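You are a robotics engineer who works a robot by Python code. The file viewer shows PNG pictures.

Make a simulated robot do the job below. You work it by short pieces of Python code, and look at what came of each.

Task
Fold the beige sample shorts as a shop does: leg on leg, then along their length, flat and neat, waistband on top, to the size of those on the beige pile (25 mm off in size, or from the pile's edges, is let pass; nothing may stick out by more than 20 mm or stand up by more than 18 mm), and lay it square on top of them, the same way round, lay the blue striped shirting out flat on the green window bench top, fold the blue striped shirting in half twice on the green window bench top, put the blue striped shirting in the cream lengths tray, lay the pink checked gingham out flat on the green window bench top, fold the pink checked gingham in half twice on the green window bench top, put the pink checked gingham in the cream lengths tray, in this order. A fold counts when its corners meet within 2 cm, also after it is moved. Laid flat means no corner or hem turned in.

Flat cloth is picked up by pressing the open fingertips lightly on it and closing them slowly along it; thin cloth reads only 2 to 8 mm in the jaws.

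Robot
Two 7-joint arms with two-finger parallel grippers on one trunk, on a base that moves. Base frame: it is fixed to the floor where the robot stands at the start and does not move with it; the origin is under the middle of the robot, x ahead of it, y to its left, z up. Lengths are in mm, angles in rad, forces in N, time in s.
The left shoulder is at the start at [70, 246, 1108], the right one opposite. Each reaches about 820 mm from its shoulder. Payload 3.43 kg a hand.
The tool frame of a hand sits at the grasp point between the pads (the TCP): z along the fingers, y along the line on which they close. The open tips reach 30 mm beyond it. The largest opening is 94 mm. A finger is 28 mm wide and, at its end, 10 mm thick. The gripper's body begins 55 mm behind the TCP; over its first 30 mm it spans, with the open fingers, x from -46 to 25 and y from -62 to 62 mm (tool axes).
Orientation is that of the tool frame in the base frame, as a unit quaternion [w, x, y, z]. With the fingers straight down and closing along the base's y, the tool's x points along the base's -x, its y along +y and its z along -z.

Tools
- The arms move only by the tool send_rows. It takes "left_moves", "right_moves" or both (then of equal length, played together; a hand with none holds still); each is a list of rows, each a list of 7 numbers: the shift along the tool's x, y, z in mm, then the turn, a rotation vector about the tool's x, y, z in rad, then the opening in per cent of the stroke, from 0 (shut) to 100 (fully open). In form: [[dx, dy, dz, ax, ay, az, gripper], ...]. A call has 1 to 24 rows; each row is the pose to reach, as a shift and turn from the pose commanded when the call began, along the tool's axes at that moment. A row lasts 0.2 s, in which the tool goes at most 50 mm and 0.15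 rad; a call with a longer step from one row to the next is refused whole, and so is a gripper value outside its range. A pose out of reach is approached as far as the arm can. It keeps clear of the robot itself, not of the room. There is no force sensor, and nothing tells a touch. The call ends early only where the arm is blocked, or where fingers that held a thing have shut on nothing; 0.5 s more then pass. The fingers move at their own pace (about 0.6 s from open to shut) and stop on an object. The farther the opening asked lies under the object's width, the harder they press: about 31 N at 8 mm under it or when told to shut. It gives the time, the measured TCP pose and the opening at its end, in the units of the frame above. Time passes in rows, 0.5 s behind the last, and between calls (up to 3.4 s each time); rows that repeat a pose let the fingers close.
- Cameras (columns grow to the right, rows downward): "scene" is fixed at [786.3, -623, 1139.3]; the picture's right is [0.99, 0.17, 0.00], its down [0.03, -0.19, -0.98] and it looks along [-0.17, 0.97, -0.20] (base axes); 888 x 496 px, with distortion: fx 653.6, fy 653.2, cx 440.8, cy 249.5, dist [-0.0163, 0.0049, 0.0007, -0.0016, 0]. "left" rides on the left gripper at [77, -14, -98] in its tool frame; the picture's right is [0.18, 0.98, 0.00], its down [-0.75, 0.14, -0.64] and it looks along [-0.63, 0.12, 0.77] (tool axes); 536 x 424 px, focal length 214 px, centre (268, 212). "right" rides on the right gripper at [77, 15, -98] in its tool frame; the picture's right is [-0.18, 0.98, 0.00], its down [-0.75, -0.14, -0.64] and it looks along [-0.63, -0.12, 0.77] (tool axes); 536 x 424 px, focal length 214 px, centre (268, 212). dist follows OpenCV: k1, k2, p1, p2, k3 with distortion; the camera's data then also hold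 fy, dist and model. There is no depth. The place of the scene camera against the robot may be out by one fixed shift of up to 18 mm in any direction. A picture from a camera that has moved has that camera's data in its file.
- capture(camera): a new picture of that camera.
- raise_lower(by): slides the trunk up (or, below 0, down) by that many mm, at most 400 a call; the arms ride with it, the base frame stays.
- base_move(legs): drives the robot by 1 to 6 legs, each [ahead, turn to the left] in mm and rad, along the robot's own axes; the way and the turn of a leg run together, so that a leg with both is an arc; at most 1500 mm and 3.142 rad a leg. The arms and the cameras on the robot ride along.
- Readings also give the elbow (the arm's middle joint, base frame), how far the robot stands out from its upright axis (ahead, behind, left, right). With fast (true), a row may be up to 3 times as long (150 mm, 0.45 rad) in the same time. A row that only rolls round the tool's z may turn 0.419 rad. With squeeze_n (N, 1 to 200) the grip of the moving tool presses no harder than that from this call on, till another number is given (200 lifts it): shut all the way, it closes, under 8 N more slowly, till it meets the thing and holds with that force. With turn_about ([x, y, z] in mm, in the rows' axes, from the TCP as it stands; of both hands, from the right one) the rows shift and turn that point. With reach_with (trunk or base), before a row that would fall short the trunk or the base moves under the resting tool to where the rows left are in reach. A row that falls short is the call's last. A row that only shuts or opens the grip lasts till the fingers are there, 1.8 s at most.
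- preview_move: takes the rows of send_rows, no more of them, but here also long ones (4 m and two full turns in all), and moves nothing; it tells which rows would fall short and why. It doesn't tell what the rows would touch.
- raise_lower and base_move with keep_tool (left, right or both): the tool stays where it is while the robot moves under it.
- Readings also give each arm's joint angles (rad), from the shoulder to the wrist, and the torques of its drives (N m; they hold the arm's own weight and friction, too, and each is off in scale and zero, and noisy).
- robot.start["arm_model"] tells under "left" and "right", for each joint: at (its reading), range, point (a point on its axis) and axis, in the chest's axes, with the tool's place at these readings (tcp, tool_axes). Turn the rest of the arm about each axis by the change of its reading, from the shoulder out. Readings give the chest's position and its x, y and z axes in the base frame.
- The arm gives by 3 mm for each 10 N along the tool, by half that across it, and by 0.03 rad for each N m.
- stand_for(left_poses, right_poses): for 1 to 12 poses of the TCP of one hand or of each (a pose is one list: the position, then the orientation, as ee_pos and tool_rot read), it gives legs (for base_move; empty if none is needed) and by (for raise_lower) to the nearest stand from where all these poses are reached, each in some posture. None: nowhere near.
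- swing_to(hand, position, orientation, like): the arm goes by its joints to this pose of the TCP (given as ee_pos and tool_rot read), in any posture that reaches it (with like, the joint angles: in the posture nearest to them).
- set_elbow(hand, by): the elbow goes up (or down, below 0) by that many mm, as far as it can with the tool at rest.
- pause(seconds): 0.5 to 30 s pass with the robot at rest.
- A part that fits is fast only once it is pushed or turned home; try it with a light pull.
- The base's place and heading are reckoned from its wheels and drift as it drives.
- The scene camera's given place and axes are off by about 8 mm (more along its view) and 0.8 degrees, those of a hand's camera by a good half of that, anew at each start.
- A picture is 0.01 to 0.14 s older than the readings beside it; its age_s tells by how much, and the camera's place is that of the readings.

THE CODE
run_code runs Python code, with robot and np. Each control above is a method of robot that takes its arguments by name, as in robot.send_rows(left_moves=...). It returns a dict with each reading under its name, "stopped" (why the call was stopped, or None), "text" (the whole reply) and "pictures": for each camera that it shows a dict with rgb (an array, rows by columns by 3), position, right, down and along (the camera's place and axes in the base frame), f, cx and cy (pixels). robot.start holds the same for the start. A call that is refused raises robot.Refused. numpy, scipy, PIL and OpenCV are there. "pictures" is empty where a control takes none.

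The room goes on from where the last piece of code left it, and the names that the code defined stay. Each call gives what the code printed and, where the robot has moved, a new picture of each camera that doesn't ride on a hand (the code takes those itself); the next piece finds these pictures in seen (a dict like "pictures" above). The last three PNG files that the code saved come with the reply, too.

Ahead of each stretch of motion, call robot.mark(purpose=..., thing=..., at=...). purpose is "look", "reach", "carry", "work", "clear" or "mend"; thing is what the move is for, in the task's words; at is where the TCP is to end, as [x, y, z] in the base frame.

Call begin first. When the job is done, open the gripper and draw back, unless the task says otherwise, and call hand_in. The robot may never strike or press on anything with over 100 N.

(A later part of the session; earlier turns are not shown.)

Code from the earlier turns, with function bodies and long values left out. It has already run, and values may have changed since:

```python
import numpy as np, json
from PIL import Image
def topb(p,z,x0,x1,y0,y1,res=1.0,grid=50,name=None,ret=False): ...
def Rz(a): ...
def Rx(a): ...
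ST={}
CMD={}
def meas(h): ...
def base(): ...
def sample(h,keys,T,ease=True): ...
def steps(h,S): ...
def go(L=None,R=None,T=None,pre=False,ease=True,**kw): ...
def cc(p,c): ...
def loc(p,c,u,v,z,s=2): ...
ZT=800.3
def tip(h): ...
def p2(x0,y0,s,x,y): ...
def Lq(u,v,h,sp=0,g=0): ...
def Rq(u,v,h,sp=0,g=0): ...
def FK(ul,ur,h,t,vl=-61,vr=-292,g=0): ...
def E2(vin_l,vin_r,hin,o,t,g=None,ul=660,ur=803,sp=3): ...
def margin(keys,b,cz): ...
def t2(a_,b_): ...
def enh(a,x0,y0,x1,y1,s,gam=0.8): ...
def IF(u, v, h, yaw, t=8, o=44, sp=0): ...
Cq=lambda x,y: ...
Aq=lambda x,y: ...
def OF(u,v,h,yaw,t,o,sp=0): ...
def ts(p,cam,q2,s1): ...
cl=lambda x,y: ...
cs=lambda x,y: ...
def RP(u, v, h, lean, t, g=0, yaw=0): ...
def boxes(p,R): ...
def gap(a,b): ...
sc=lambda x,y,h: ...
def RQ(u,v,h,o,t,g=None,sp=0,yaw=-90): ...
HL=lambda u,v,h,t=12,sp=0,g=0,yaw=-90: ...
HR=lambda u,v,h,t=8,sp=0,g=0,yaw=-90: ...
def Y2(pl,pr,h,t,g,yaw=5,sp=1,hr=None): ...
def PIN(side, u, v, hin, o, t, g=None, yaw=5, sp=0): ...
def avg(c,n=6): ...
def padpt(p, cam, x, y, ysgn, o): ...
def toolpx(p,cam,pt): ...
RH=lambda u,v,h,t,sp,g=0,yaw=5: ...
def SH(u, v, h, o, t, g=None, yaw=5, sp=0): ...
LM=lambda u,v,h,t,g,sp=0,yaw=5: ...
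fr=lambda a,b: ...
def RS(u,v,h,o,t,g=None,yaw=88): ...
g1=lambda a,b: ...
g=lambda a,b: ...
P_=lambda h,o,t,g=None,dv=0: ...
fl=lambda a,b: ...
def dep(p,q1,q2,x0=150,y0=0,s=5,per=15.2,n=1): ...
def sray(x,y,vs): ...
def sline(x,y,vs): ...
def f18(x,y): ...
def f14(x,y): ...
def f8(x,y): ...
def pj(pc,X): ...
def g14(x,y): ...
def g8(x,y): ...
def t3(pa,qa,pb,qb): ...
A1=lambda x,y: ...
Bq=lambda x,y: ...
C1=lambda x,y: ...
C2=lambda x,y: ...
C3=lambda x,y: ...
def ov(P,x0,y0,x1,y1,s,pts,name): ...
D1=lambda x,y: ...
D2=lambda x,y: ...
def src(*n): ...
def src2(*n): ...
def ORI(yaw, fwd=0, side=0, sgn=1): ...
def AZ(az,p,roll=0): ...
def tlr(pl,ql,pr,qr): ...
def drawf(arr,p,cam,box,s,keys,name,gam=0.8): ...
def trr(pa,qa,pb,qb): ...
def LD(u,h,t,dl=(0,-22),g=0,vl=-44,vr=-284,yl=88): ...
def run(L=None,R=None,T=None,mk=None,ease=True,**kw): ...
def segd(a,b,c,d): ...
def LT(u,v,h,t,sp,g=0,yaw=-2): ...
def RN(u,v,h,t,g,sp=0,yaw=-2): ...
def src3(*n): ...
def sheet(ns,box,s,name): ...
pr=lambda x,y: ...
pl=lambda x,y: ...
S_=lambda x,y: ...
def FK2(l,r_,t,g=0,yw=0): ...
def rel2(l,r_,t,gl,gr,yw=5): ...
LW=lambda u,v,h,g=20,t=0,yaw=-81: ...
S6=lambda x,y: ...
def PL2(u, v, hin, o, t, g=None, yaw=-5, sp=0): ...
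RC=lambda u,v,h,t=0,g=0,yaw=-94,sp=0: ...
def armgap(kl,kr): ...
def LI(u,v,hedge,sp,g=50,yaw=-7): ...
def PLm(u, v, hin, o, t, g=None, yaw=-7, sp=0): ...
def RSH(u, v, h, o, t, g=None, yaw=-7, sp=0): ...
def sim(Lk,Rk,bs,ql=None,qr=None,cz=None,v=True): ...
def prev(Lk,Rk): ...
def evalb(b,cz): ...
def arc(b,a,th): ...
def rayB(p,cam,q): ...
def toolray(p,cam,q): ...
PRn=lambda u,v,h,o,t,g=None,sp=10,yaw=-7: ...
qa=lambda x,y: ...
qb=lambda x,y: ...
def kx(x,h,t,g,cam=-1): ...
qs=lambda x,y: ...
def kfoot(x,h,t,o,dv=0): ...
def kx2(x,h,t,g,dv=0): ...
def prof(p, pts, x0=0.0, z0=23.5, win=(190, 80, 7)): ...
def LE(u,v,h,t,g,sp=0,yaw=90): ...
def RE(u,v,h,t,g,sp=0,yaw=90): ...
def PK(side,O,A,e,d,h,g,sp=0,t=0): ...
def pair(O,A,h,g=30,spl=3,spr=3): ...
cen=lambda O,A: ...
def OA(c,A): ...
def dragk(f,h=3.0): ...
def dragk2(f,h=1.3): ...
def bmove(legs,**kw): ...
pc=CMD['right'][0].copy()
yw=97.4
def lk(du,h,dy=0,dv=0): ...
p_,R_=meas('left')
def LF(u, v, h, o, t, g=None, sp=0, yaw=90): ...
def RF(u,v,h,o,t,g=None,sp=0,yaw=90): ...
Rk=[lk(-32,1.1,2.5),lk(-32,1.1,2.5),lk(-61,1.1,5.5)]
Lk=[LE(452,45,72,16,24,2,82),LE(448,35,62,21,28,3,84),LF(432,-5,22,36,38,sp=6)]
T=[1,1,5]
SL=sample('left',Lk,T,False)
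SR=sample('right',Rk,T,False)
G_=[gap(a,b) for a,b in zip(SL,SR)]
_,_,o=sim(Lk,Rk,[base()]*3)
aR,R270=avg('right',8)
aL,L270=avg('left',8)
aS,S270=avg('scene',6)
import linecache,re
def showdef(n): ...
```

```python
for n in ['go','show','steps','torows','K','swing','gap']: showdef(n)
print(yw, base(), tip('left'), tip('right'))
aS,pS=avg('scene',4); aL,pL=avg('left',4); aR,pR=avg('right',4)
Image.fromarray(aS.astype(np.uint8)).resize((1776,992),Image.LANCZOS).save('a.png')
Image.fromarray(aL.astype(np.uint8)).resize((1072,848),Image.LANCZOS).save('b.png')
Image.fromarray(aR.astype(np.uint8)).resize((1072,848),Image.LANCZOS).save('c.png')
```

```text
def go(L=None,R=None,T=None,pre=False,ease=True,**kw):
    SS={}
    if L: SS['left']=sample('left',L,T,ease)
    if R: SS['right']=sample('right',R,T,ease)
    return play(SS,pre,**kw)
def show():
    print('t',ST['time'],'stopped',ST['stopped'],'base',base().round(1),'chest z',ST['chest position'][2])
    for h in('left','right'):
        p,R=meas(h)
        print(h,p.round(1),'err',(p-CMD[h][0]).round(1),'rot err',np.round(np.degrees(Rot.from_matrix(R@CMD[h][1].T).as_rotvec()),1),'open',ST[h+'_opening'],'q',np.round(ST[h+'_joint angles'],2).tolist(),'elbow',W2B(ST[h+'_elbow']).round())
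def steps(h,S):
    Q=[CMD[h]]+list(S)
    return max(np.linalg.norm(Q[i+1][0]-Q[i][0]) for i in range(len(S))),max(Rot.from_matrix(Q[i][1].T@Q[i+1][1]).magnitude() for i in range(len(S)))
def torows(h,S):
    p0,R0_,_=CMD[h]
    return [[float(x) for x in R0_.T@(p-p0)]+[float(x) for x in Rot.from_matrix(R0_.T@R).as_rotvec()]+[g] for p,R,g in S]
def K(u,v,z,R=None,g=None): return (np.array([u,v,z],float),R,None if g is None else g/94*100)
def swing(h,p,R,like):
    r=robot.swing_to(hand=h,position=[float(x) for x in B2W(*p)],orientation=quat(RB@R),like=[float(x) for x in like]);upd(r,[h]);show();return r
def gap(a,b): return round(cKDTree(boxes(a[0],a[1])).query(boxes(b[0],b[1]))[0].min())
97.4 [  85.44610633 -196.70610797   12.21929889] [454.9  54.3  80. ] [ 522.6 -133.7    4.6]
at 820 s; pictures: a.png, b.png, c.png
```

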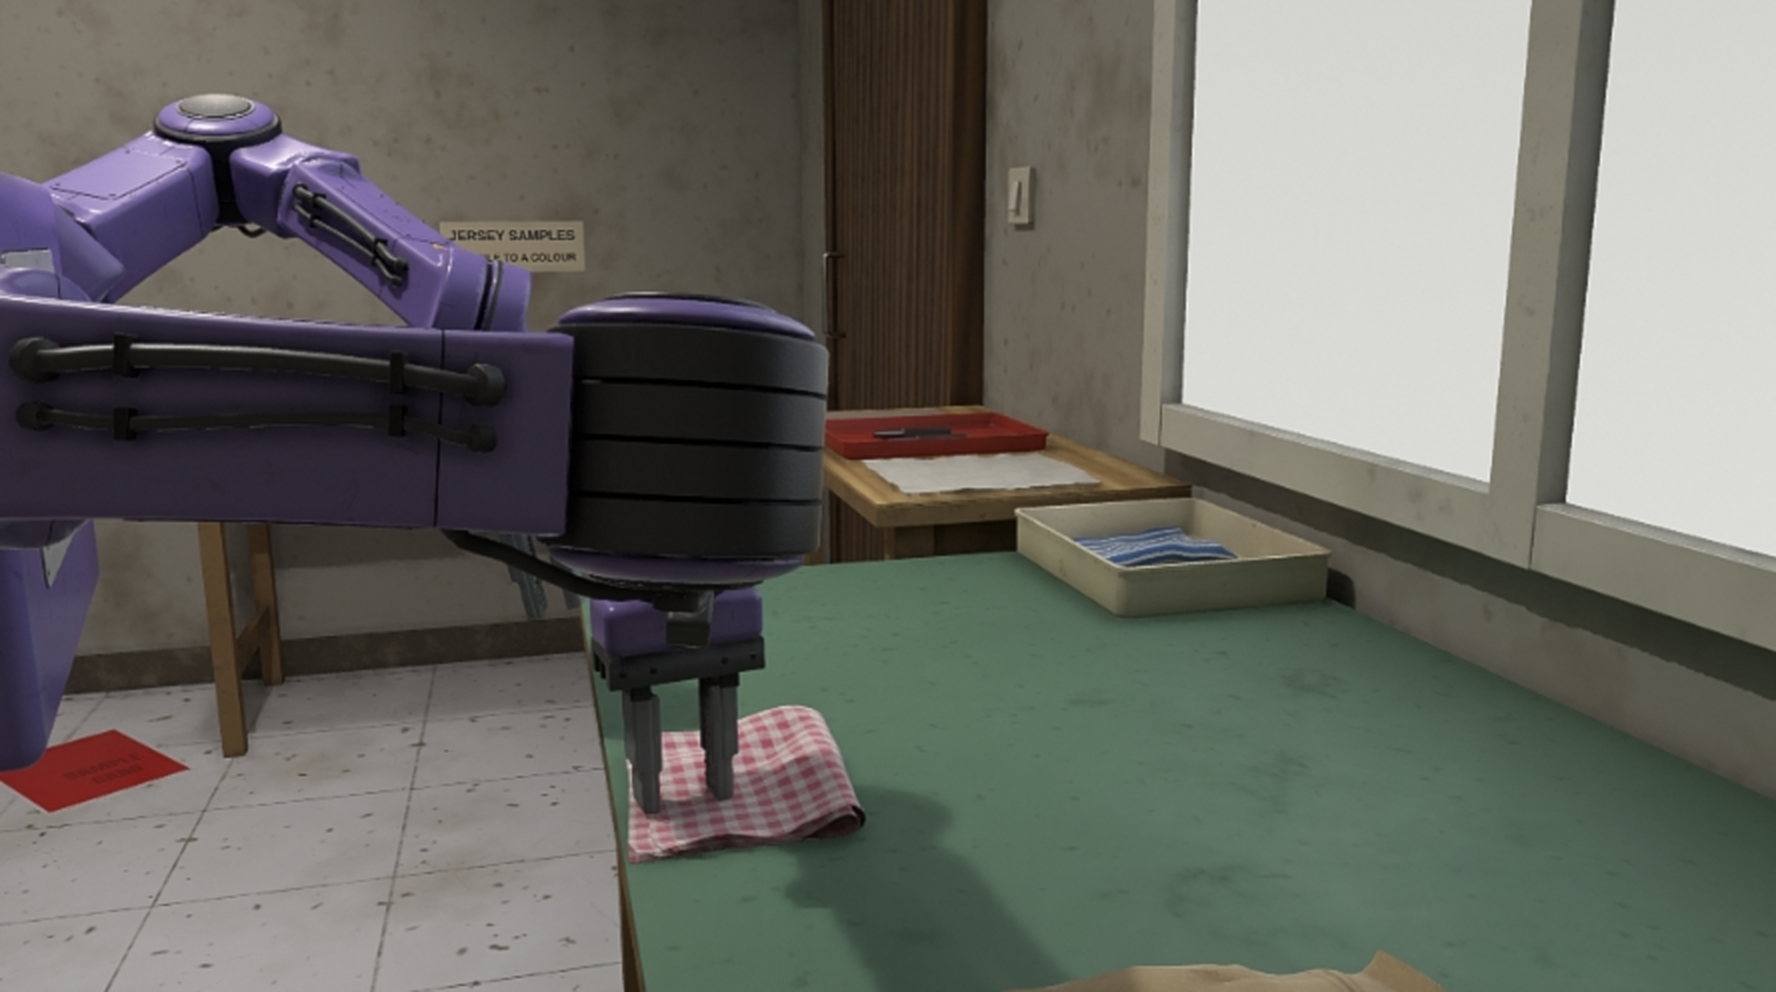

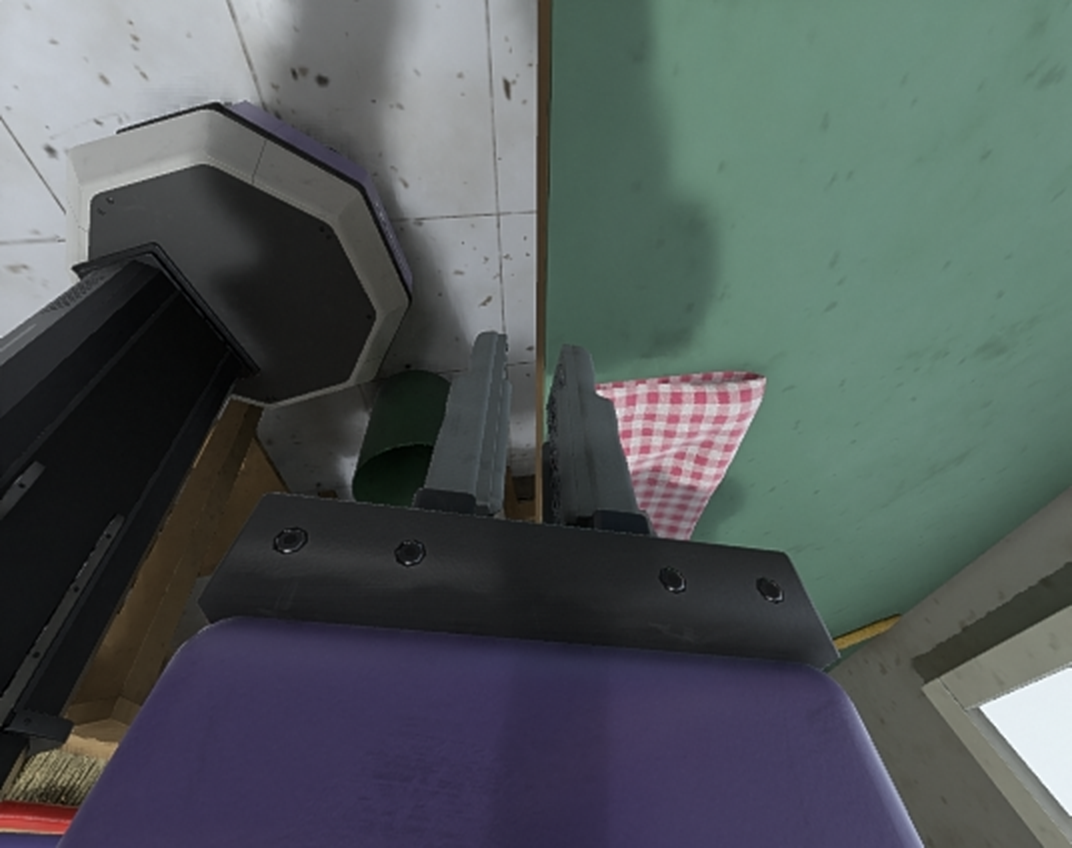

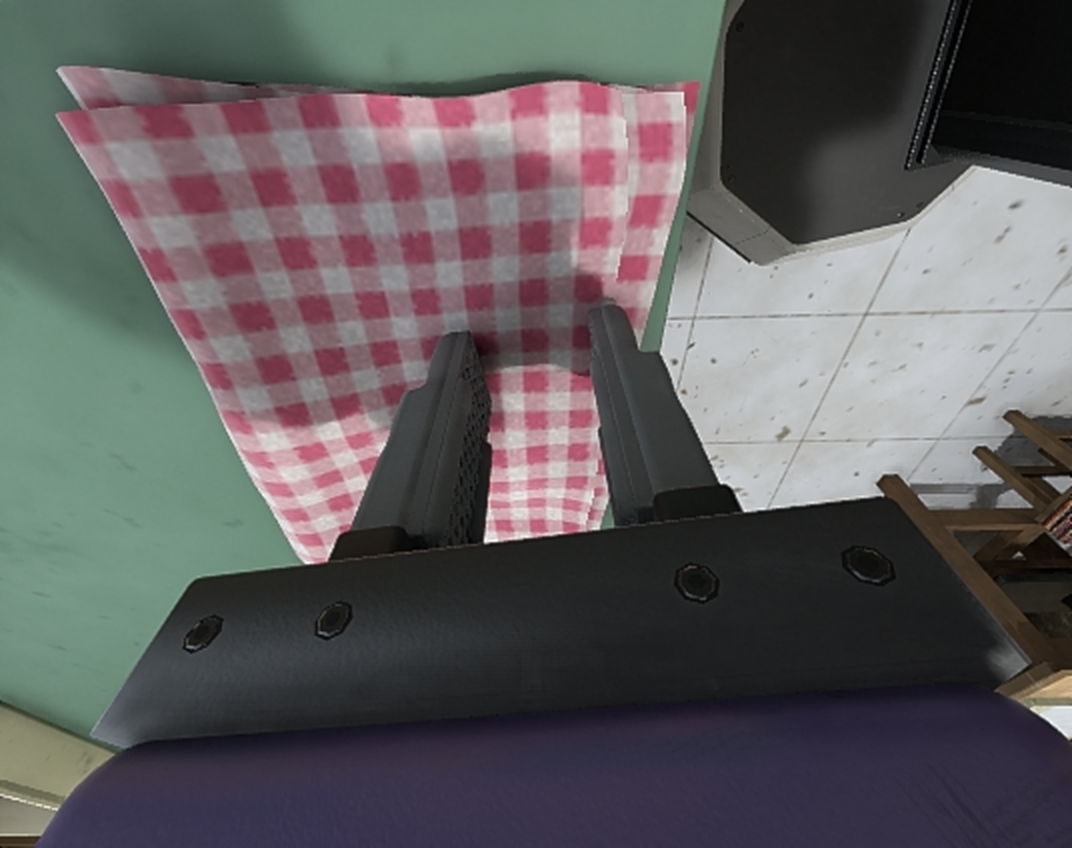

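```python
Rk=[lk(-32,1.1,2.5),lk(-32,1.1,2.5),lk(-61,1.1,5.5)]
Lk=[LE(457,48,74,14,23,1,81),LE(459,41,68,16,27,2,83),LF(450,2,26,40,24,sp=6)]
T=[1,1,5]
SL=sample('left',Lk,T,False);SR=sample('right',Rk,T,False);G_=[gap(a,b) for a,b in zip(SL,SR)];print(G_)
_,_,o=sim(Lk,Rk,[base()]*3)
if min(G_)>=15 and min(x[0] for x in o)>135:
    r=run(L=Lk,R=Rk,T=T,mk='carry',ease=False)
print(tip('left'),tip('right'))
aR,R270=avg('right',8);aL,L270=avg('left',8);aS,S270=avg('scene',6)
topb(cc(R270,'right'),ZT+4,440,660,-230,0,0.22,10,'a');enh(aS,260,320,440,450,6).save('b.png');enh(aL,100,60,436,280,3).save('c.png')
```

```text
[101, 96, 87, 79, 70, 63, 55]
b [  85. -197.   12.] gap 101 arm 210 L [ 2.25  0.93  0.83  2.33 -1.26 -1.2  -0.31] 0 R [ 1.5   0.45  1.42  1.81 -1.16 -1.69  0.35] 0
b [  85. -197.   12.] gap 96 arm 208 L [ 2.23  0.93  0.82  2.35 -1.34 -1.16 -0.24] 0 R [ 1.5   0.45  1.42  1.81 -1.16 -1.69  0.35] 0
b [  85. -197.   12.] gap 55 arm 179 L [ 2.04  0.85  0.87  2.39 -1.76 -1.07  0.16] 0 R [ 1.5   0.45  1.41  1.89 -1.18 -1.69  0.38] 0
rows 7 {'left': [10.43, 0.049], 'right': [5.8, 0.01]}
every row is in reach
rows 7 {'left': [10.43, 0.049], 'right': [5.8, 0.01]}
t 822.7 stopped None base [  85.4 -196.7   12.2] chest z 1102.0
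left [456.4   6.2 861.9] err [0.2 1.  0.2] rot err [ 0.   0.1 -0.2] open 40.8 q [2.1, 0.83, 0.81, 2.4, -1.76, -1.03, 0.16] elbow [ 251.  293. 1192.]
right [ 493.3 -134.   834.1] err [ 2.9 -1.2  2.7] rot err [ 0.1 -0.2 -0.2] open 35.1 q [1.5, 0.46, 1.41, 1.9, -1.18, -1.7, 0.39] elbow [ 496. -466. 1080.]
[468.4   3.   34.3] [ 493.4 -133.9    3.8]
at 823 s; pictures: scene, a.png, b.png, c.png
```

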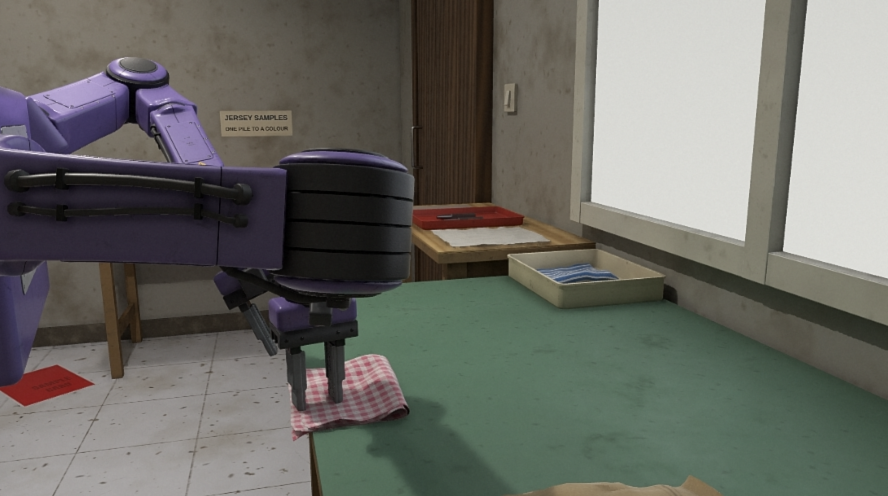

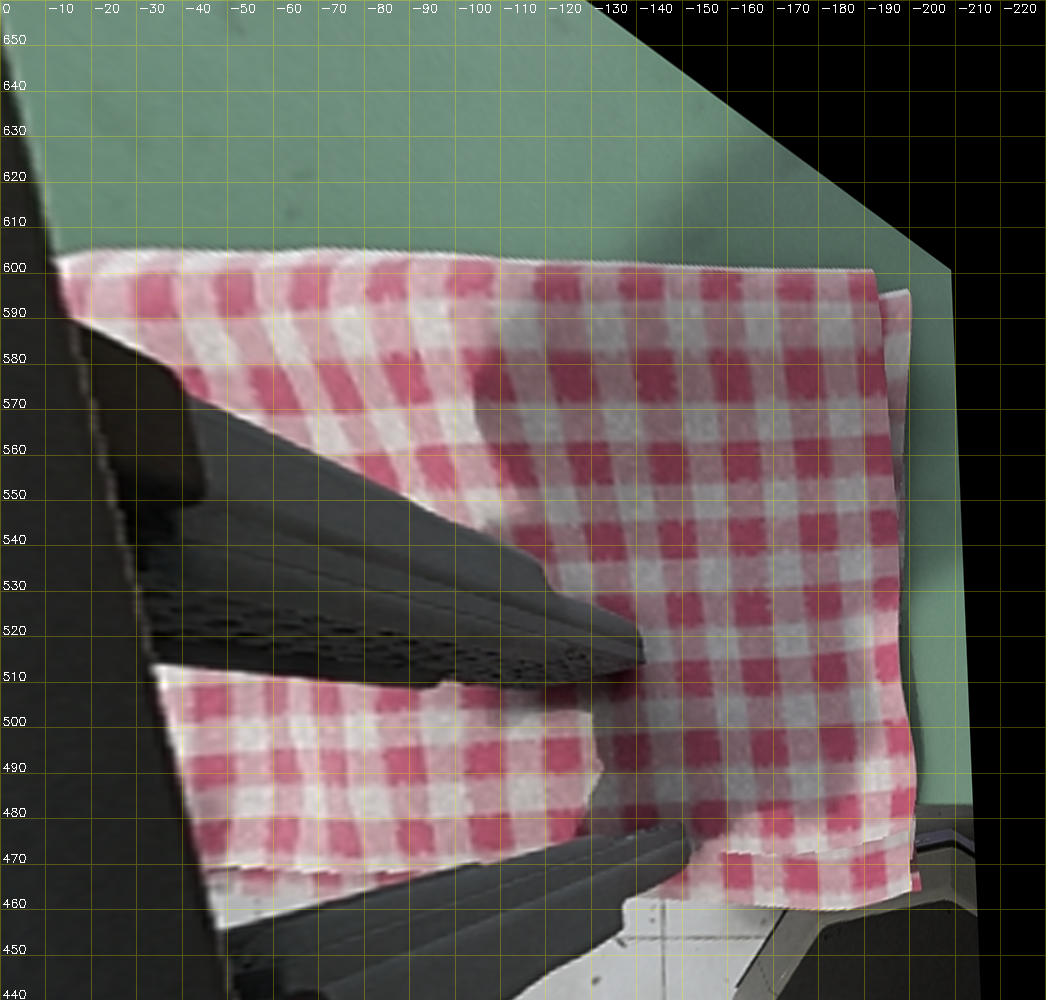

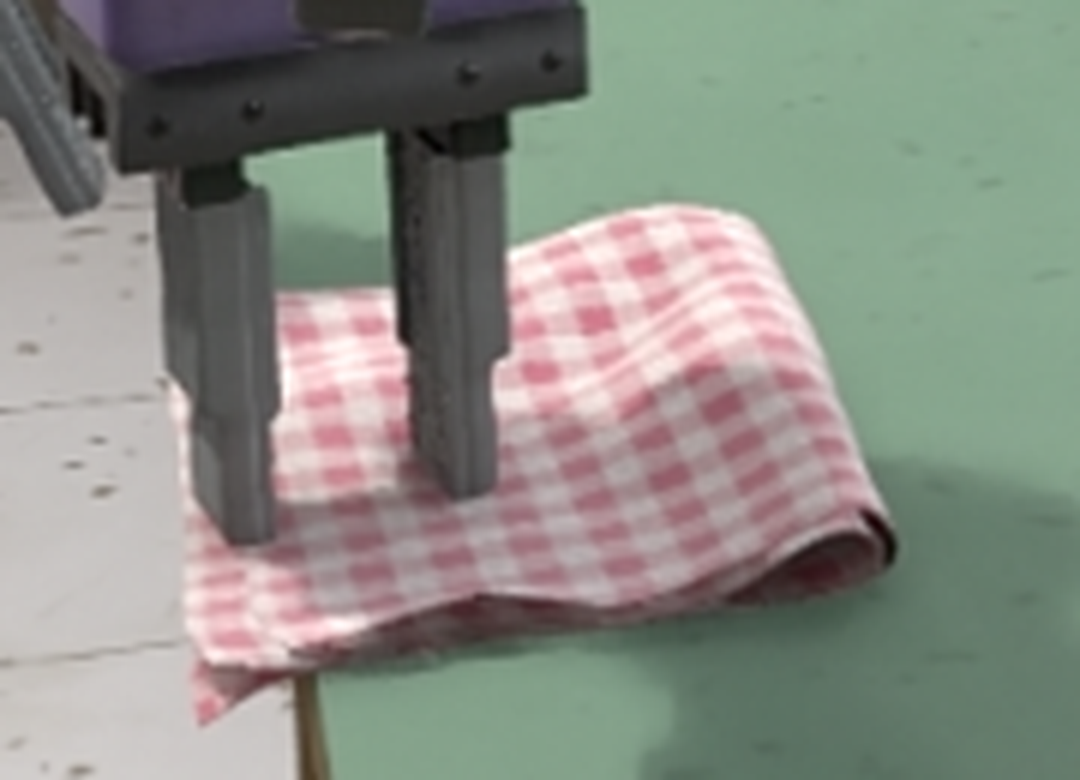

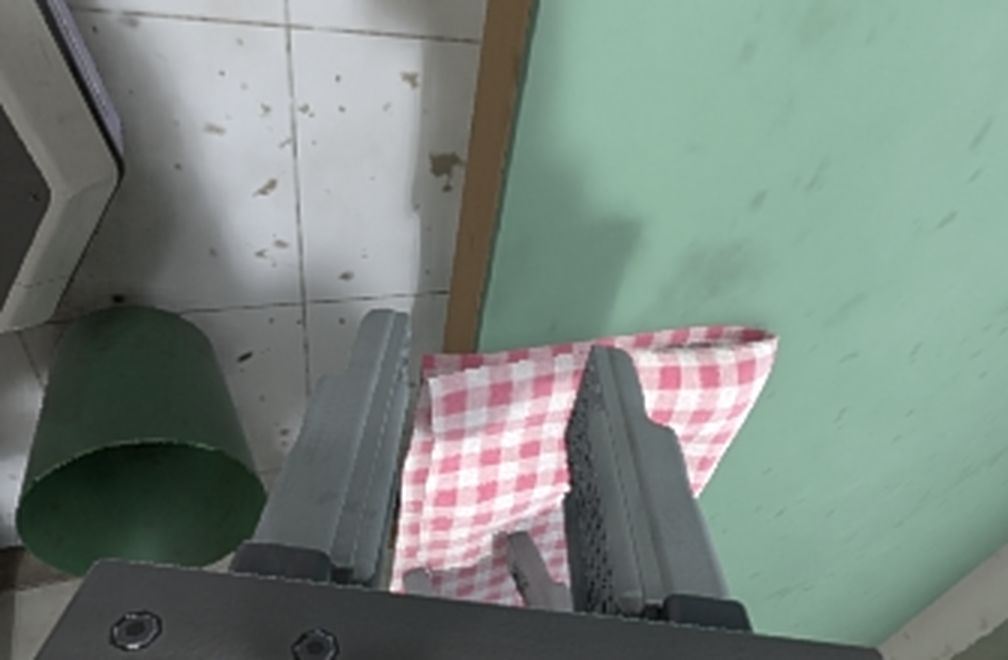

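```python
enh(aS,280,385,330,450,16).save('a.png');enh(aL,215,160,305,260,10).save('b.png');enh(aR,270,25,390,165,7).save('c.png')
print('edge L',[loc(L270,'left',*p2(100,60,3,*q),ZT)[:2].tolist() for q in((532,2),(476,348))])
```

```text
edge L [[478.7, 71.3], [480.5, -16.5]]
at 823 s; pictures: a.png, b.png, c.png
```

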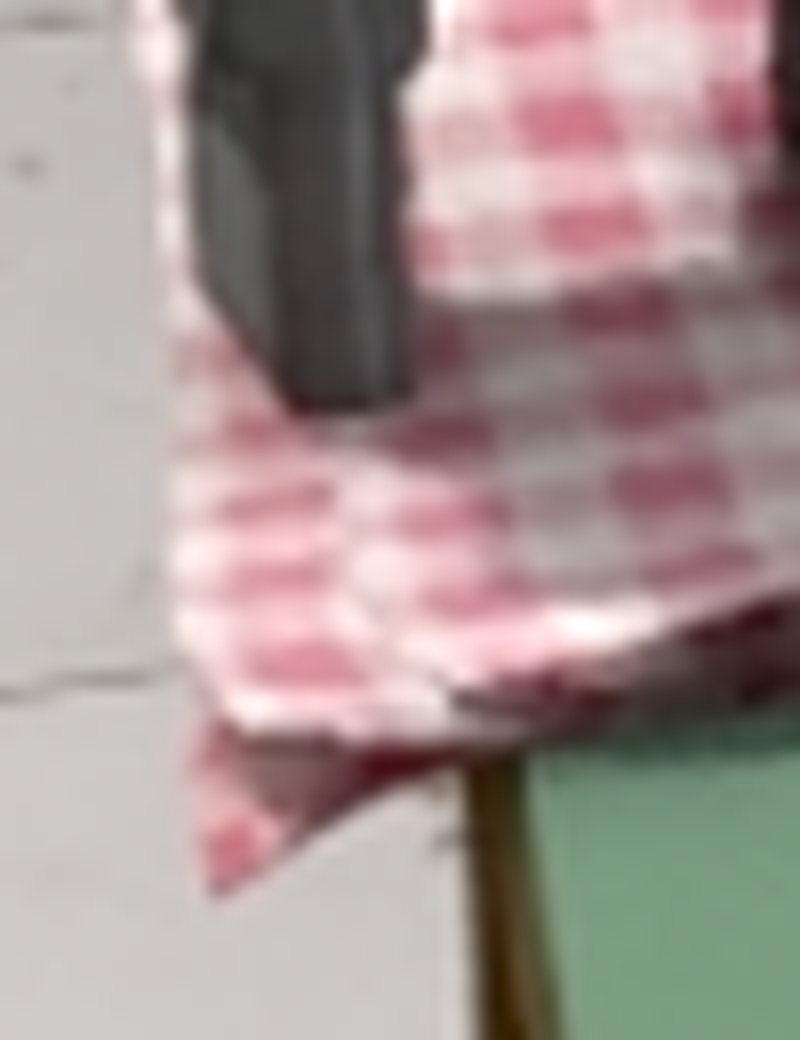

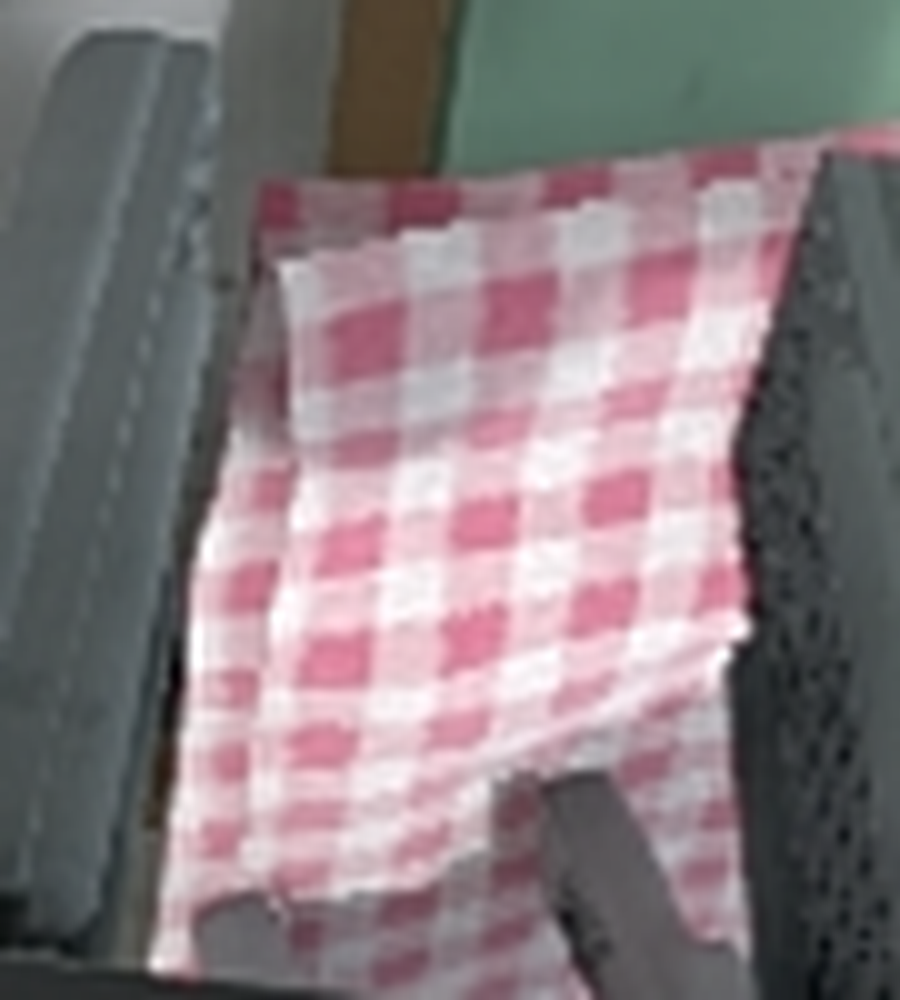

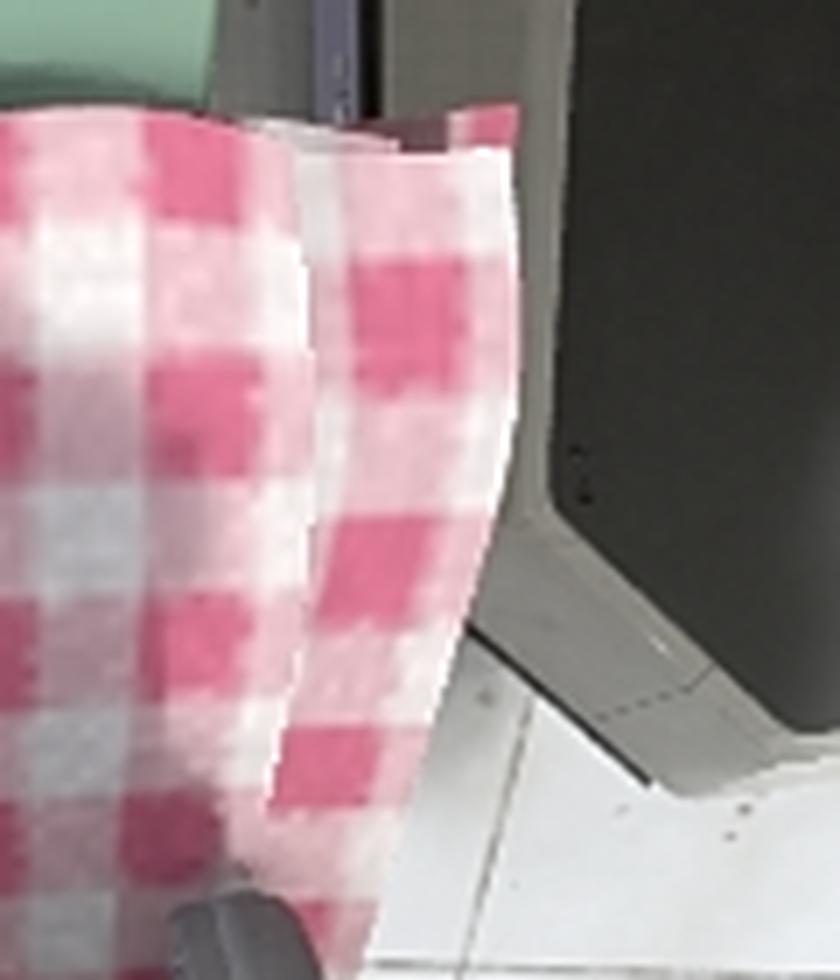

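```python
sq=lambda x,y:(280+x/16-.5,385+y/16-.5)
for nm,a,b in[('NL',(517,103),(212,895)),('FR',(510,150),(232,735)),('NR',(293,140),(450,690))]:
    print(nm,ts(R270,'right',p2(270,25,7,*a),sq(*b)))
for nm,q in[('tube bottom',(257,180)),('tube top',(278,262)),('b2',(200,545)),('t2',(280,600)),('b3',(170,880))]:
    print(nm,[(z,loc(L270,'left',*p2(215,160,10,*q),ZT+z)[:2].tolist()) for z in(-6,0,6,12)])
# hem lines seen by the right camera
for nm,q in[('FRhem',(520,370)),('FRhem',(465,630)),('FRhem',(390,890)),('top',(310,450)),('top',(275,800))]:
    print(nm,[(z,loc(R270,'right',*p2(270,25,7,*q),ZT+z)[:2].tolist()) for z in(-4,0,4)])
print('scene hem line',[ (q,ts.__name__) for q in ()])
enh(aR,255,150,340,290,7).save('c.png');enh(aS,275,355,335,420,14).save('a.png')
```

```text
NL (array([ 458.6, -202.1,   -7.4]), [2.4, 2.4])
FR (array([ 461. , -199.9,    3.4]), [2.8, 2.8])
NR (array([ 475.6, -200.1,    5.5]), [2.1, 2.1])
tube bottom [(-6, [466.0, -21.6]), (0, [463.6, -16.6]), (6, [461.3, -11.6]), (12, [458.9, -6.6])]
tube top [(-6, [469.0, -31.7]), (0, [466.5, -26.3]), (6, [464.0, -20.9]), (12, [461.5, -15.5])]
b2 [(-6, [464.2, -70.4]), (0, [461.9, -63.4]), (6, [459.6, -56.4]), (12, [457.3, -49.4])]
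t2 [(-6, [474.4, -82.1]), (0, [471.6, -74.6]), (6, [468.9, -67.1]), (12, [466.2, -59.6])]
b3 [(-6, [464.9, -134.3]), (0, [462.6, -124.6]), (6, [460.2, -115.0]), (12, [457.9, -105.4])]
FRhem [(-4, [457.8, -187.9]), (0, [459.1, -188.4]), (4, [460.3, -188.9])]
FRhem [(-4, [457.5, -170.4]), (0, [458.7, -171.5]), (4, [460.0, -172.6])]
FRhem [(-4, [458.8, -148.8]), (0, [460.0, -150.6]), (4, [461.2, -152.3])]
top [(-4, [471.9, -182.3]), (0, [472.7, -183.0]), (4, [473.4, -183.7])]
top [(-4, [470.2, -156.4]), (0, [471.0, -157.9]), (4, [471.9, -159.4])]
scene hem line []
at 823 s; pictures: c.png, a.png
```

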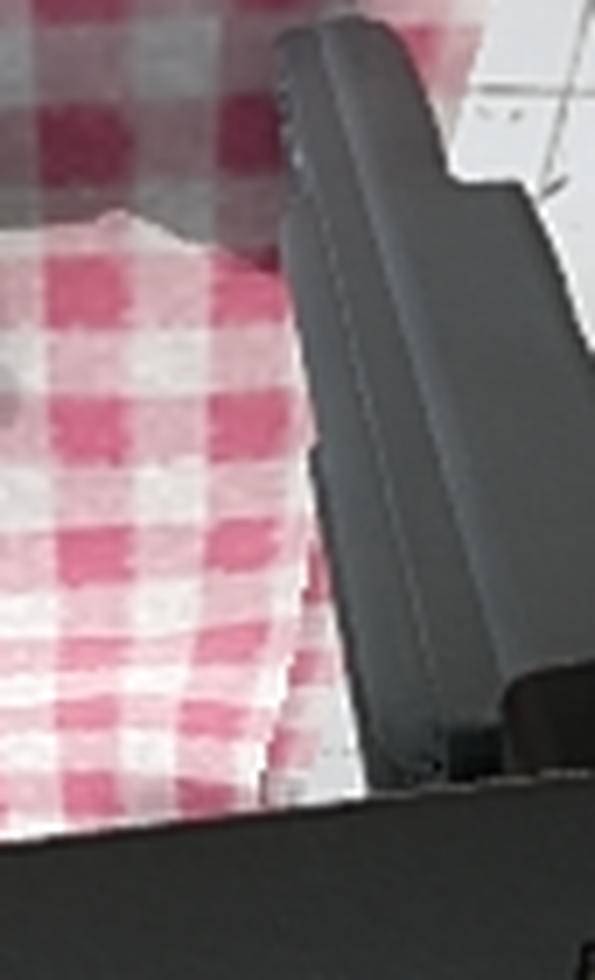

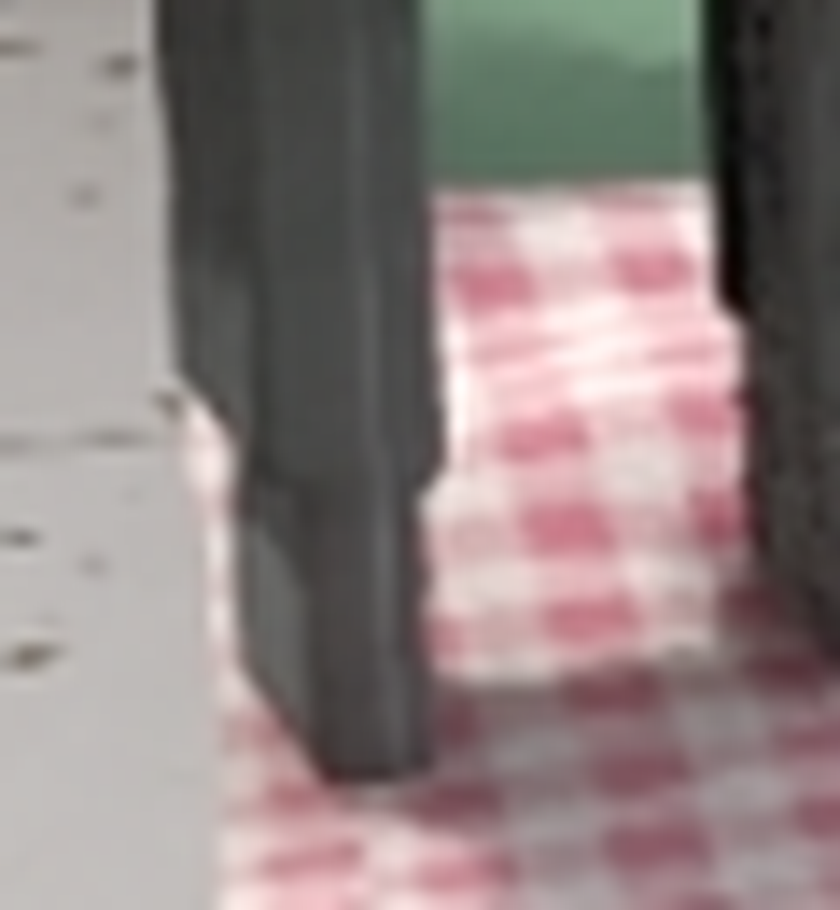

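```python
CMD['right'][0]=CMD['right'][0]+np.array([3.0,-1.1,2.0])
vL,vR=-41,-177
Lk=[LF(450,-2,23,42,25,sp=6),LF(450,-24,12,48,28,sp=5.5),LF(452,-38,-3,52,32,sp=5),LF(459,vL,-12.5,52,36,sp=5),LF(467,vL,-13,52,36,sp=5)]
Rk=[RF(473,-137,14,37,3,sp=0.5,yaw=101),RF(451,-160,15,46,18,sp=3,yaw=95),RF(448,-174,-3,50,31,sp=4),RF(457,vR,-17,50,36,sp=4),RF(465.5,vR,-17.5,50,36,sp=4)]
T=[2,3,3,2,2]
SL=sample('left',Lk,T);SR=sample('right',Rk,T);G_=[gap(a,b) for a,b in zip(SL,SR)];print(G_)
_,_,o=sim(Lk,Rk,[base()]*5)
def feet(k):
    p,R_,g=k;o_=g*0.94;t=p+30*R_[:,2];y=R_[:,1]*np.sign(R_[0,1]);return (t-y*o_/2-[0,0,ZT]).round(1),(t+y*o_/2-[0,0,ZT]).round(1)
for a,b in zip(SL,SR): print(*feet(a),'|',*feet(b))
print(steps('left',SL),steps('right',SR))
r=go(L=Lk,R=Rk,T=T,pre=True)
```

```text
[55, 53, 51, 52, 54, 54, 54, 54, 54, 55, 55, 55]
b [  85. -197.   12.] gap 53 arm 181 L [ 2.08  0.8   0.82  2.39 -1.8  -1.03  0.21] 0 R [ 1.53  0.47  1.42  1.95 -1.21 -1.69  0.46] 0
b [  85. -197.   12.] gap 54 arm 176 L [ 2.01  0.72  0.86  2.39 -1.92 -1.08  0.38] 0 R [ 1.56  0.57  1.35  2.25 -1.51 -1.73  0.82] 0
b [  85. -197.   12.] gap 54 arm 170 L [ 1.93  0.65  0.87  2.39 -2.07 -1.16  0.54] 0 R [ 1.54  0.53  1.22  2.36 -1.75 -1.89  1.16] 0
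b [  85. -197.   12.] gap 55 arm 170 L [ 1.87  0.64  0.86  2.38 -2.21 -1.21  0.63] 0 R [ 1.52  0.5   1.16  2.35 -1.86 -1.94  1.23] 0
b [  85. -197.   12.] gap 55 arm 170 L [ 1.87  0.63  0.87  2.36 -2.2  -1.19  0.61] 0 R [ 1.52  0.52  1.16  2.33 -1.88 -1.91  1.19] 0
[449.9   0.5  24.8] [487.3   0.5  41.7] | [ 475.  -137.5    8.8] [ 510.2 -129.9    9.5]
[450.  -2.  23.] [488.1  -2.   40.7] | [ 473. -137.   14.] [ 509.3 -129.9   15.9]
[449.8  -7.8  20.1] [489.4  -7.8  39.3] | [ 466.6 -141.6   15.5] [ 505.7 -135.1   20.4]
[449.9 -16.4  16.3] [490.9 -16.4  37. ] | [ 457.4 -151.6   15.8] [ 499.1 -146.3   25.2]
[450. -24.  12.] [492.4 -24.   34.5] | [ 451. -160.   15.] [ 494.6 -156.2   29.2]
[450.5 -29.7   7.4] [493.5 -29.7  31.5] | [ 448.8 -165.8   11.2] [ 492.4 -163.4   29.5]
[451.1 -34.7   2.2] [494.7 -34.7  27.9] | [ 447.6 -170.8    4.3] [ 490.8 -169.7   26.6]
[452. -38.  -3.] [496.1 -38.   24.6] | [ 448. -174.   -3.] [ 490.9 -174.    22.8]
[455.2 -40.1  -8.8] [498.1 -40.1  20.6] | [ 452.2 -176.1  -11.4] [ 493.5 -176.1   16.7]
[459.  -41.  -12.5] [501.1 -41.   18.1] | [ 457. -177.  -17.] [ 497.5 -177.    12.4]
[463.3 -41.  -12.8] [505.4 -41.   17.7] | [ 461.7 -177.   -17.3] [ 502.1 -177.    12. ]
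[467. -41. -13.] [509.1 -41.   17.6] | [ 465.5 -177.   -17.5] [ 506.  -177.    11.9]
(np.float64(9.350759218289587), 0.04201312907522266) (np.float64(15.72075265805364), 0.10655157208589759)
rows 12 {'left': [9.351, 0.042], 'right': [15.721, 0.107]}
every row is in reach
at 823 s; pictures: scene
```

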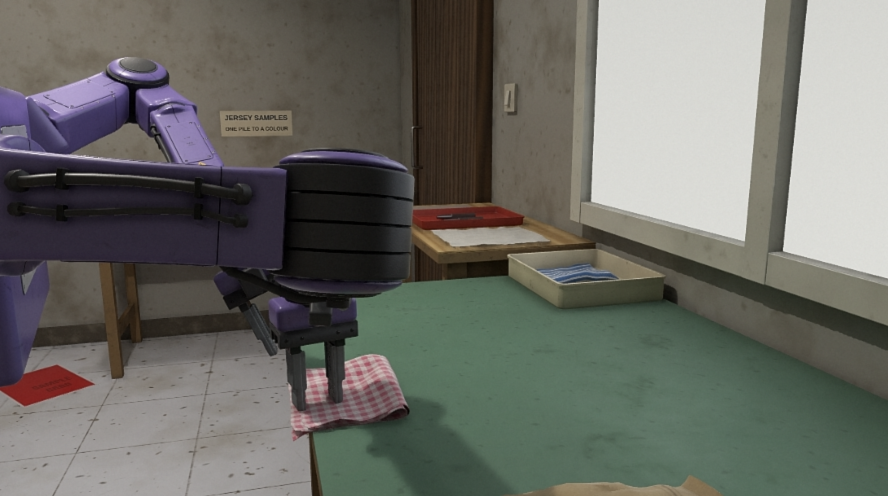

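```python
Rk=[RF(473,-137,15,37,3,sp=0.5,yaw=101),RF(451,-160,16,48,18,sp=3,yaw=95),RF(448,-174,-3,55,31,sp=4),RF(457,vR,-17,55,36,sp=4),RF(465.5,vR,-17.5,55,36,sp=4)]
r=run(L=Lk,R=Rk,T=T,mk='reach')
def mfeet(h):
    p,R_=meas(h);return feet((p,R_,ST[h+'_opening']/0.94))
print(mfeet('left'),mfeet('right'))
aR,R271=avg('right',8);aL,L271=avg('left',8);aS,S271=avg('scene',8)
enh(aR,130,40,400,280,4).save('a.png');enh(aS,255,350,365,455,9).save('b.png');enh(aL,136,60,406,300,4).save('c.png')
```

```text
rows 12 {'left': [9.351, 0.042], 'right': [15.469, 0.107]}
every row is in reach
rows 12 {'left': [9.351, 0.042], 'right': [15.469, 0.107]}
t 825.5 stopped None base [  85.4 -196.7   12.2] chest z 1102.8
left [470.4 -37.4 825.9] err [-0.   1.  -0.9] rot err [ 0.2 -0.  -0. ] open 50.8 q [1.87, 0.63, 0.85, 2.36, -2.21, -1.19, 0.63] elbow [ 308.  258. 1158.]
right [ 470.3 -178.9  823.1] err [ 0.2  0.2 -0.1] rot err [ 0.1 -0.  -0.2] open 55.9 q [1.57, 0.5, 1.13, 2.33, -1.87, -1.87, 1.21] elbow [ 493. -478. 1089.]
(array([467.5, -39.9, -13.5]), array([508.5, -40. ,  16.4])) (array([ 465.3, -176.7,  -17.8]), array([ 510.5, -176.9,   15. ]))
at 825 s; pictures: scene, a.png, b.png, c.png
```

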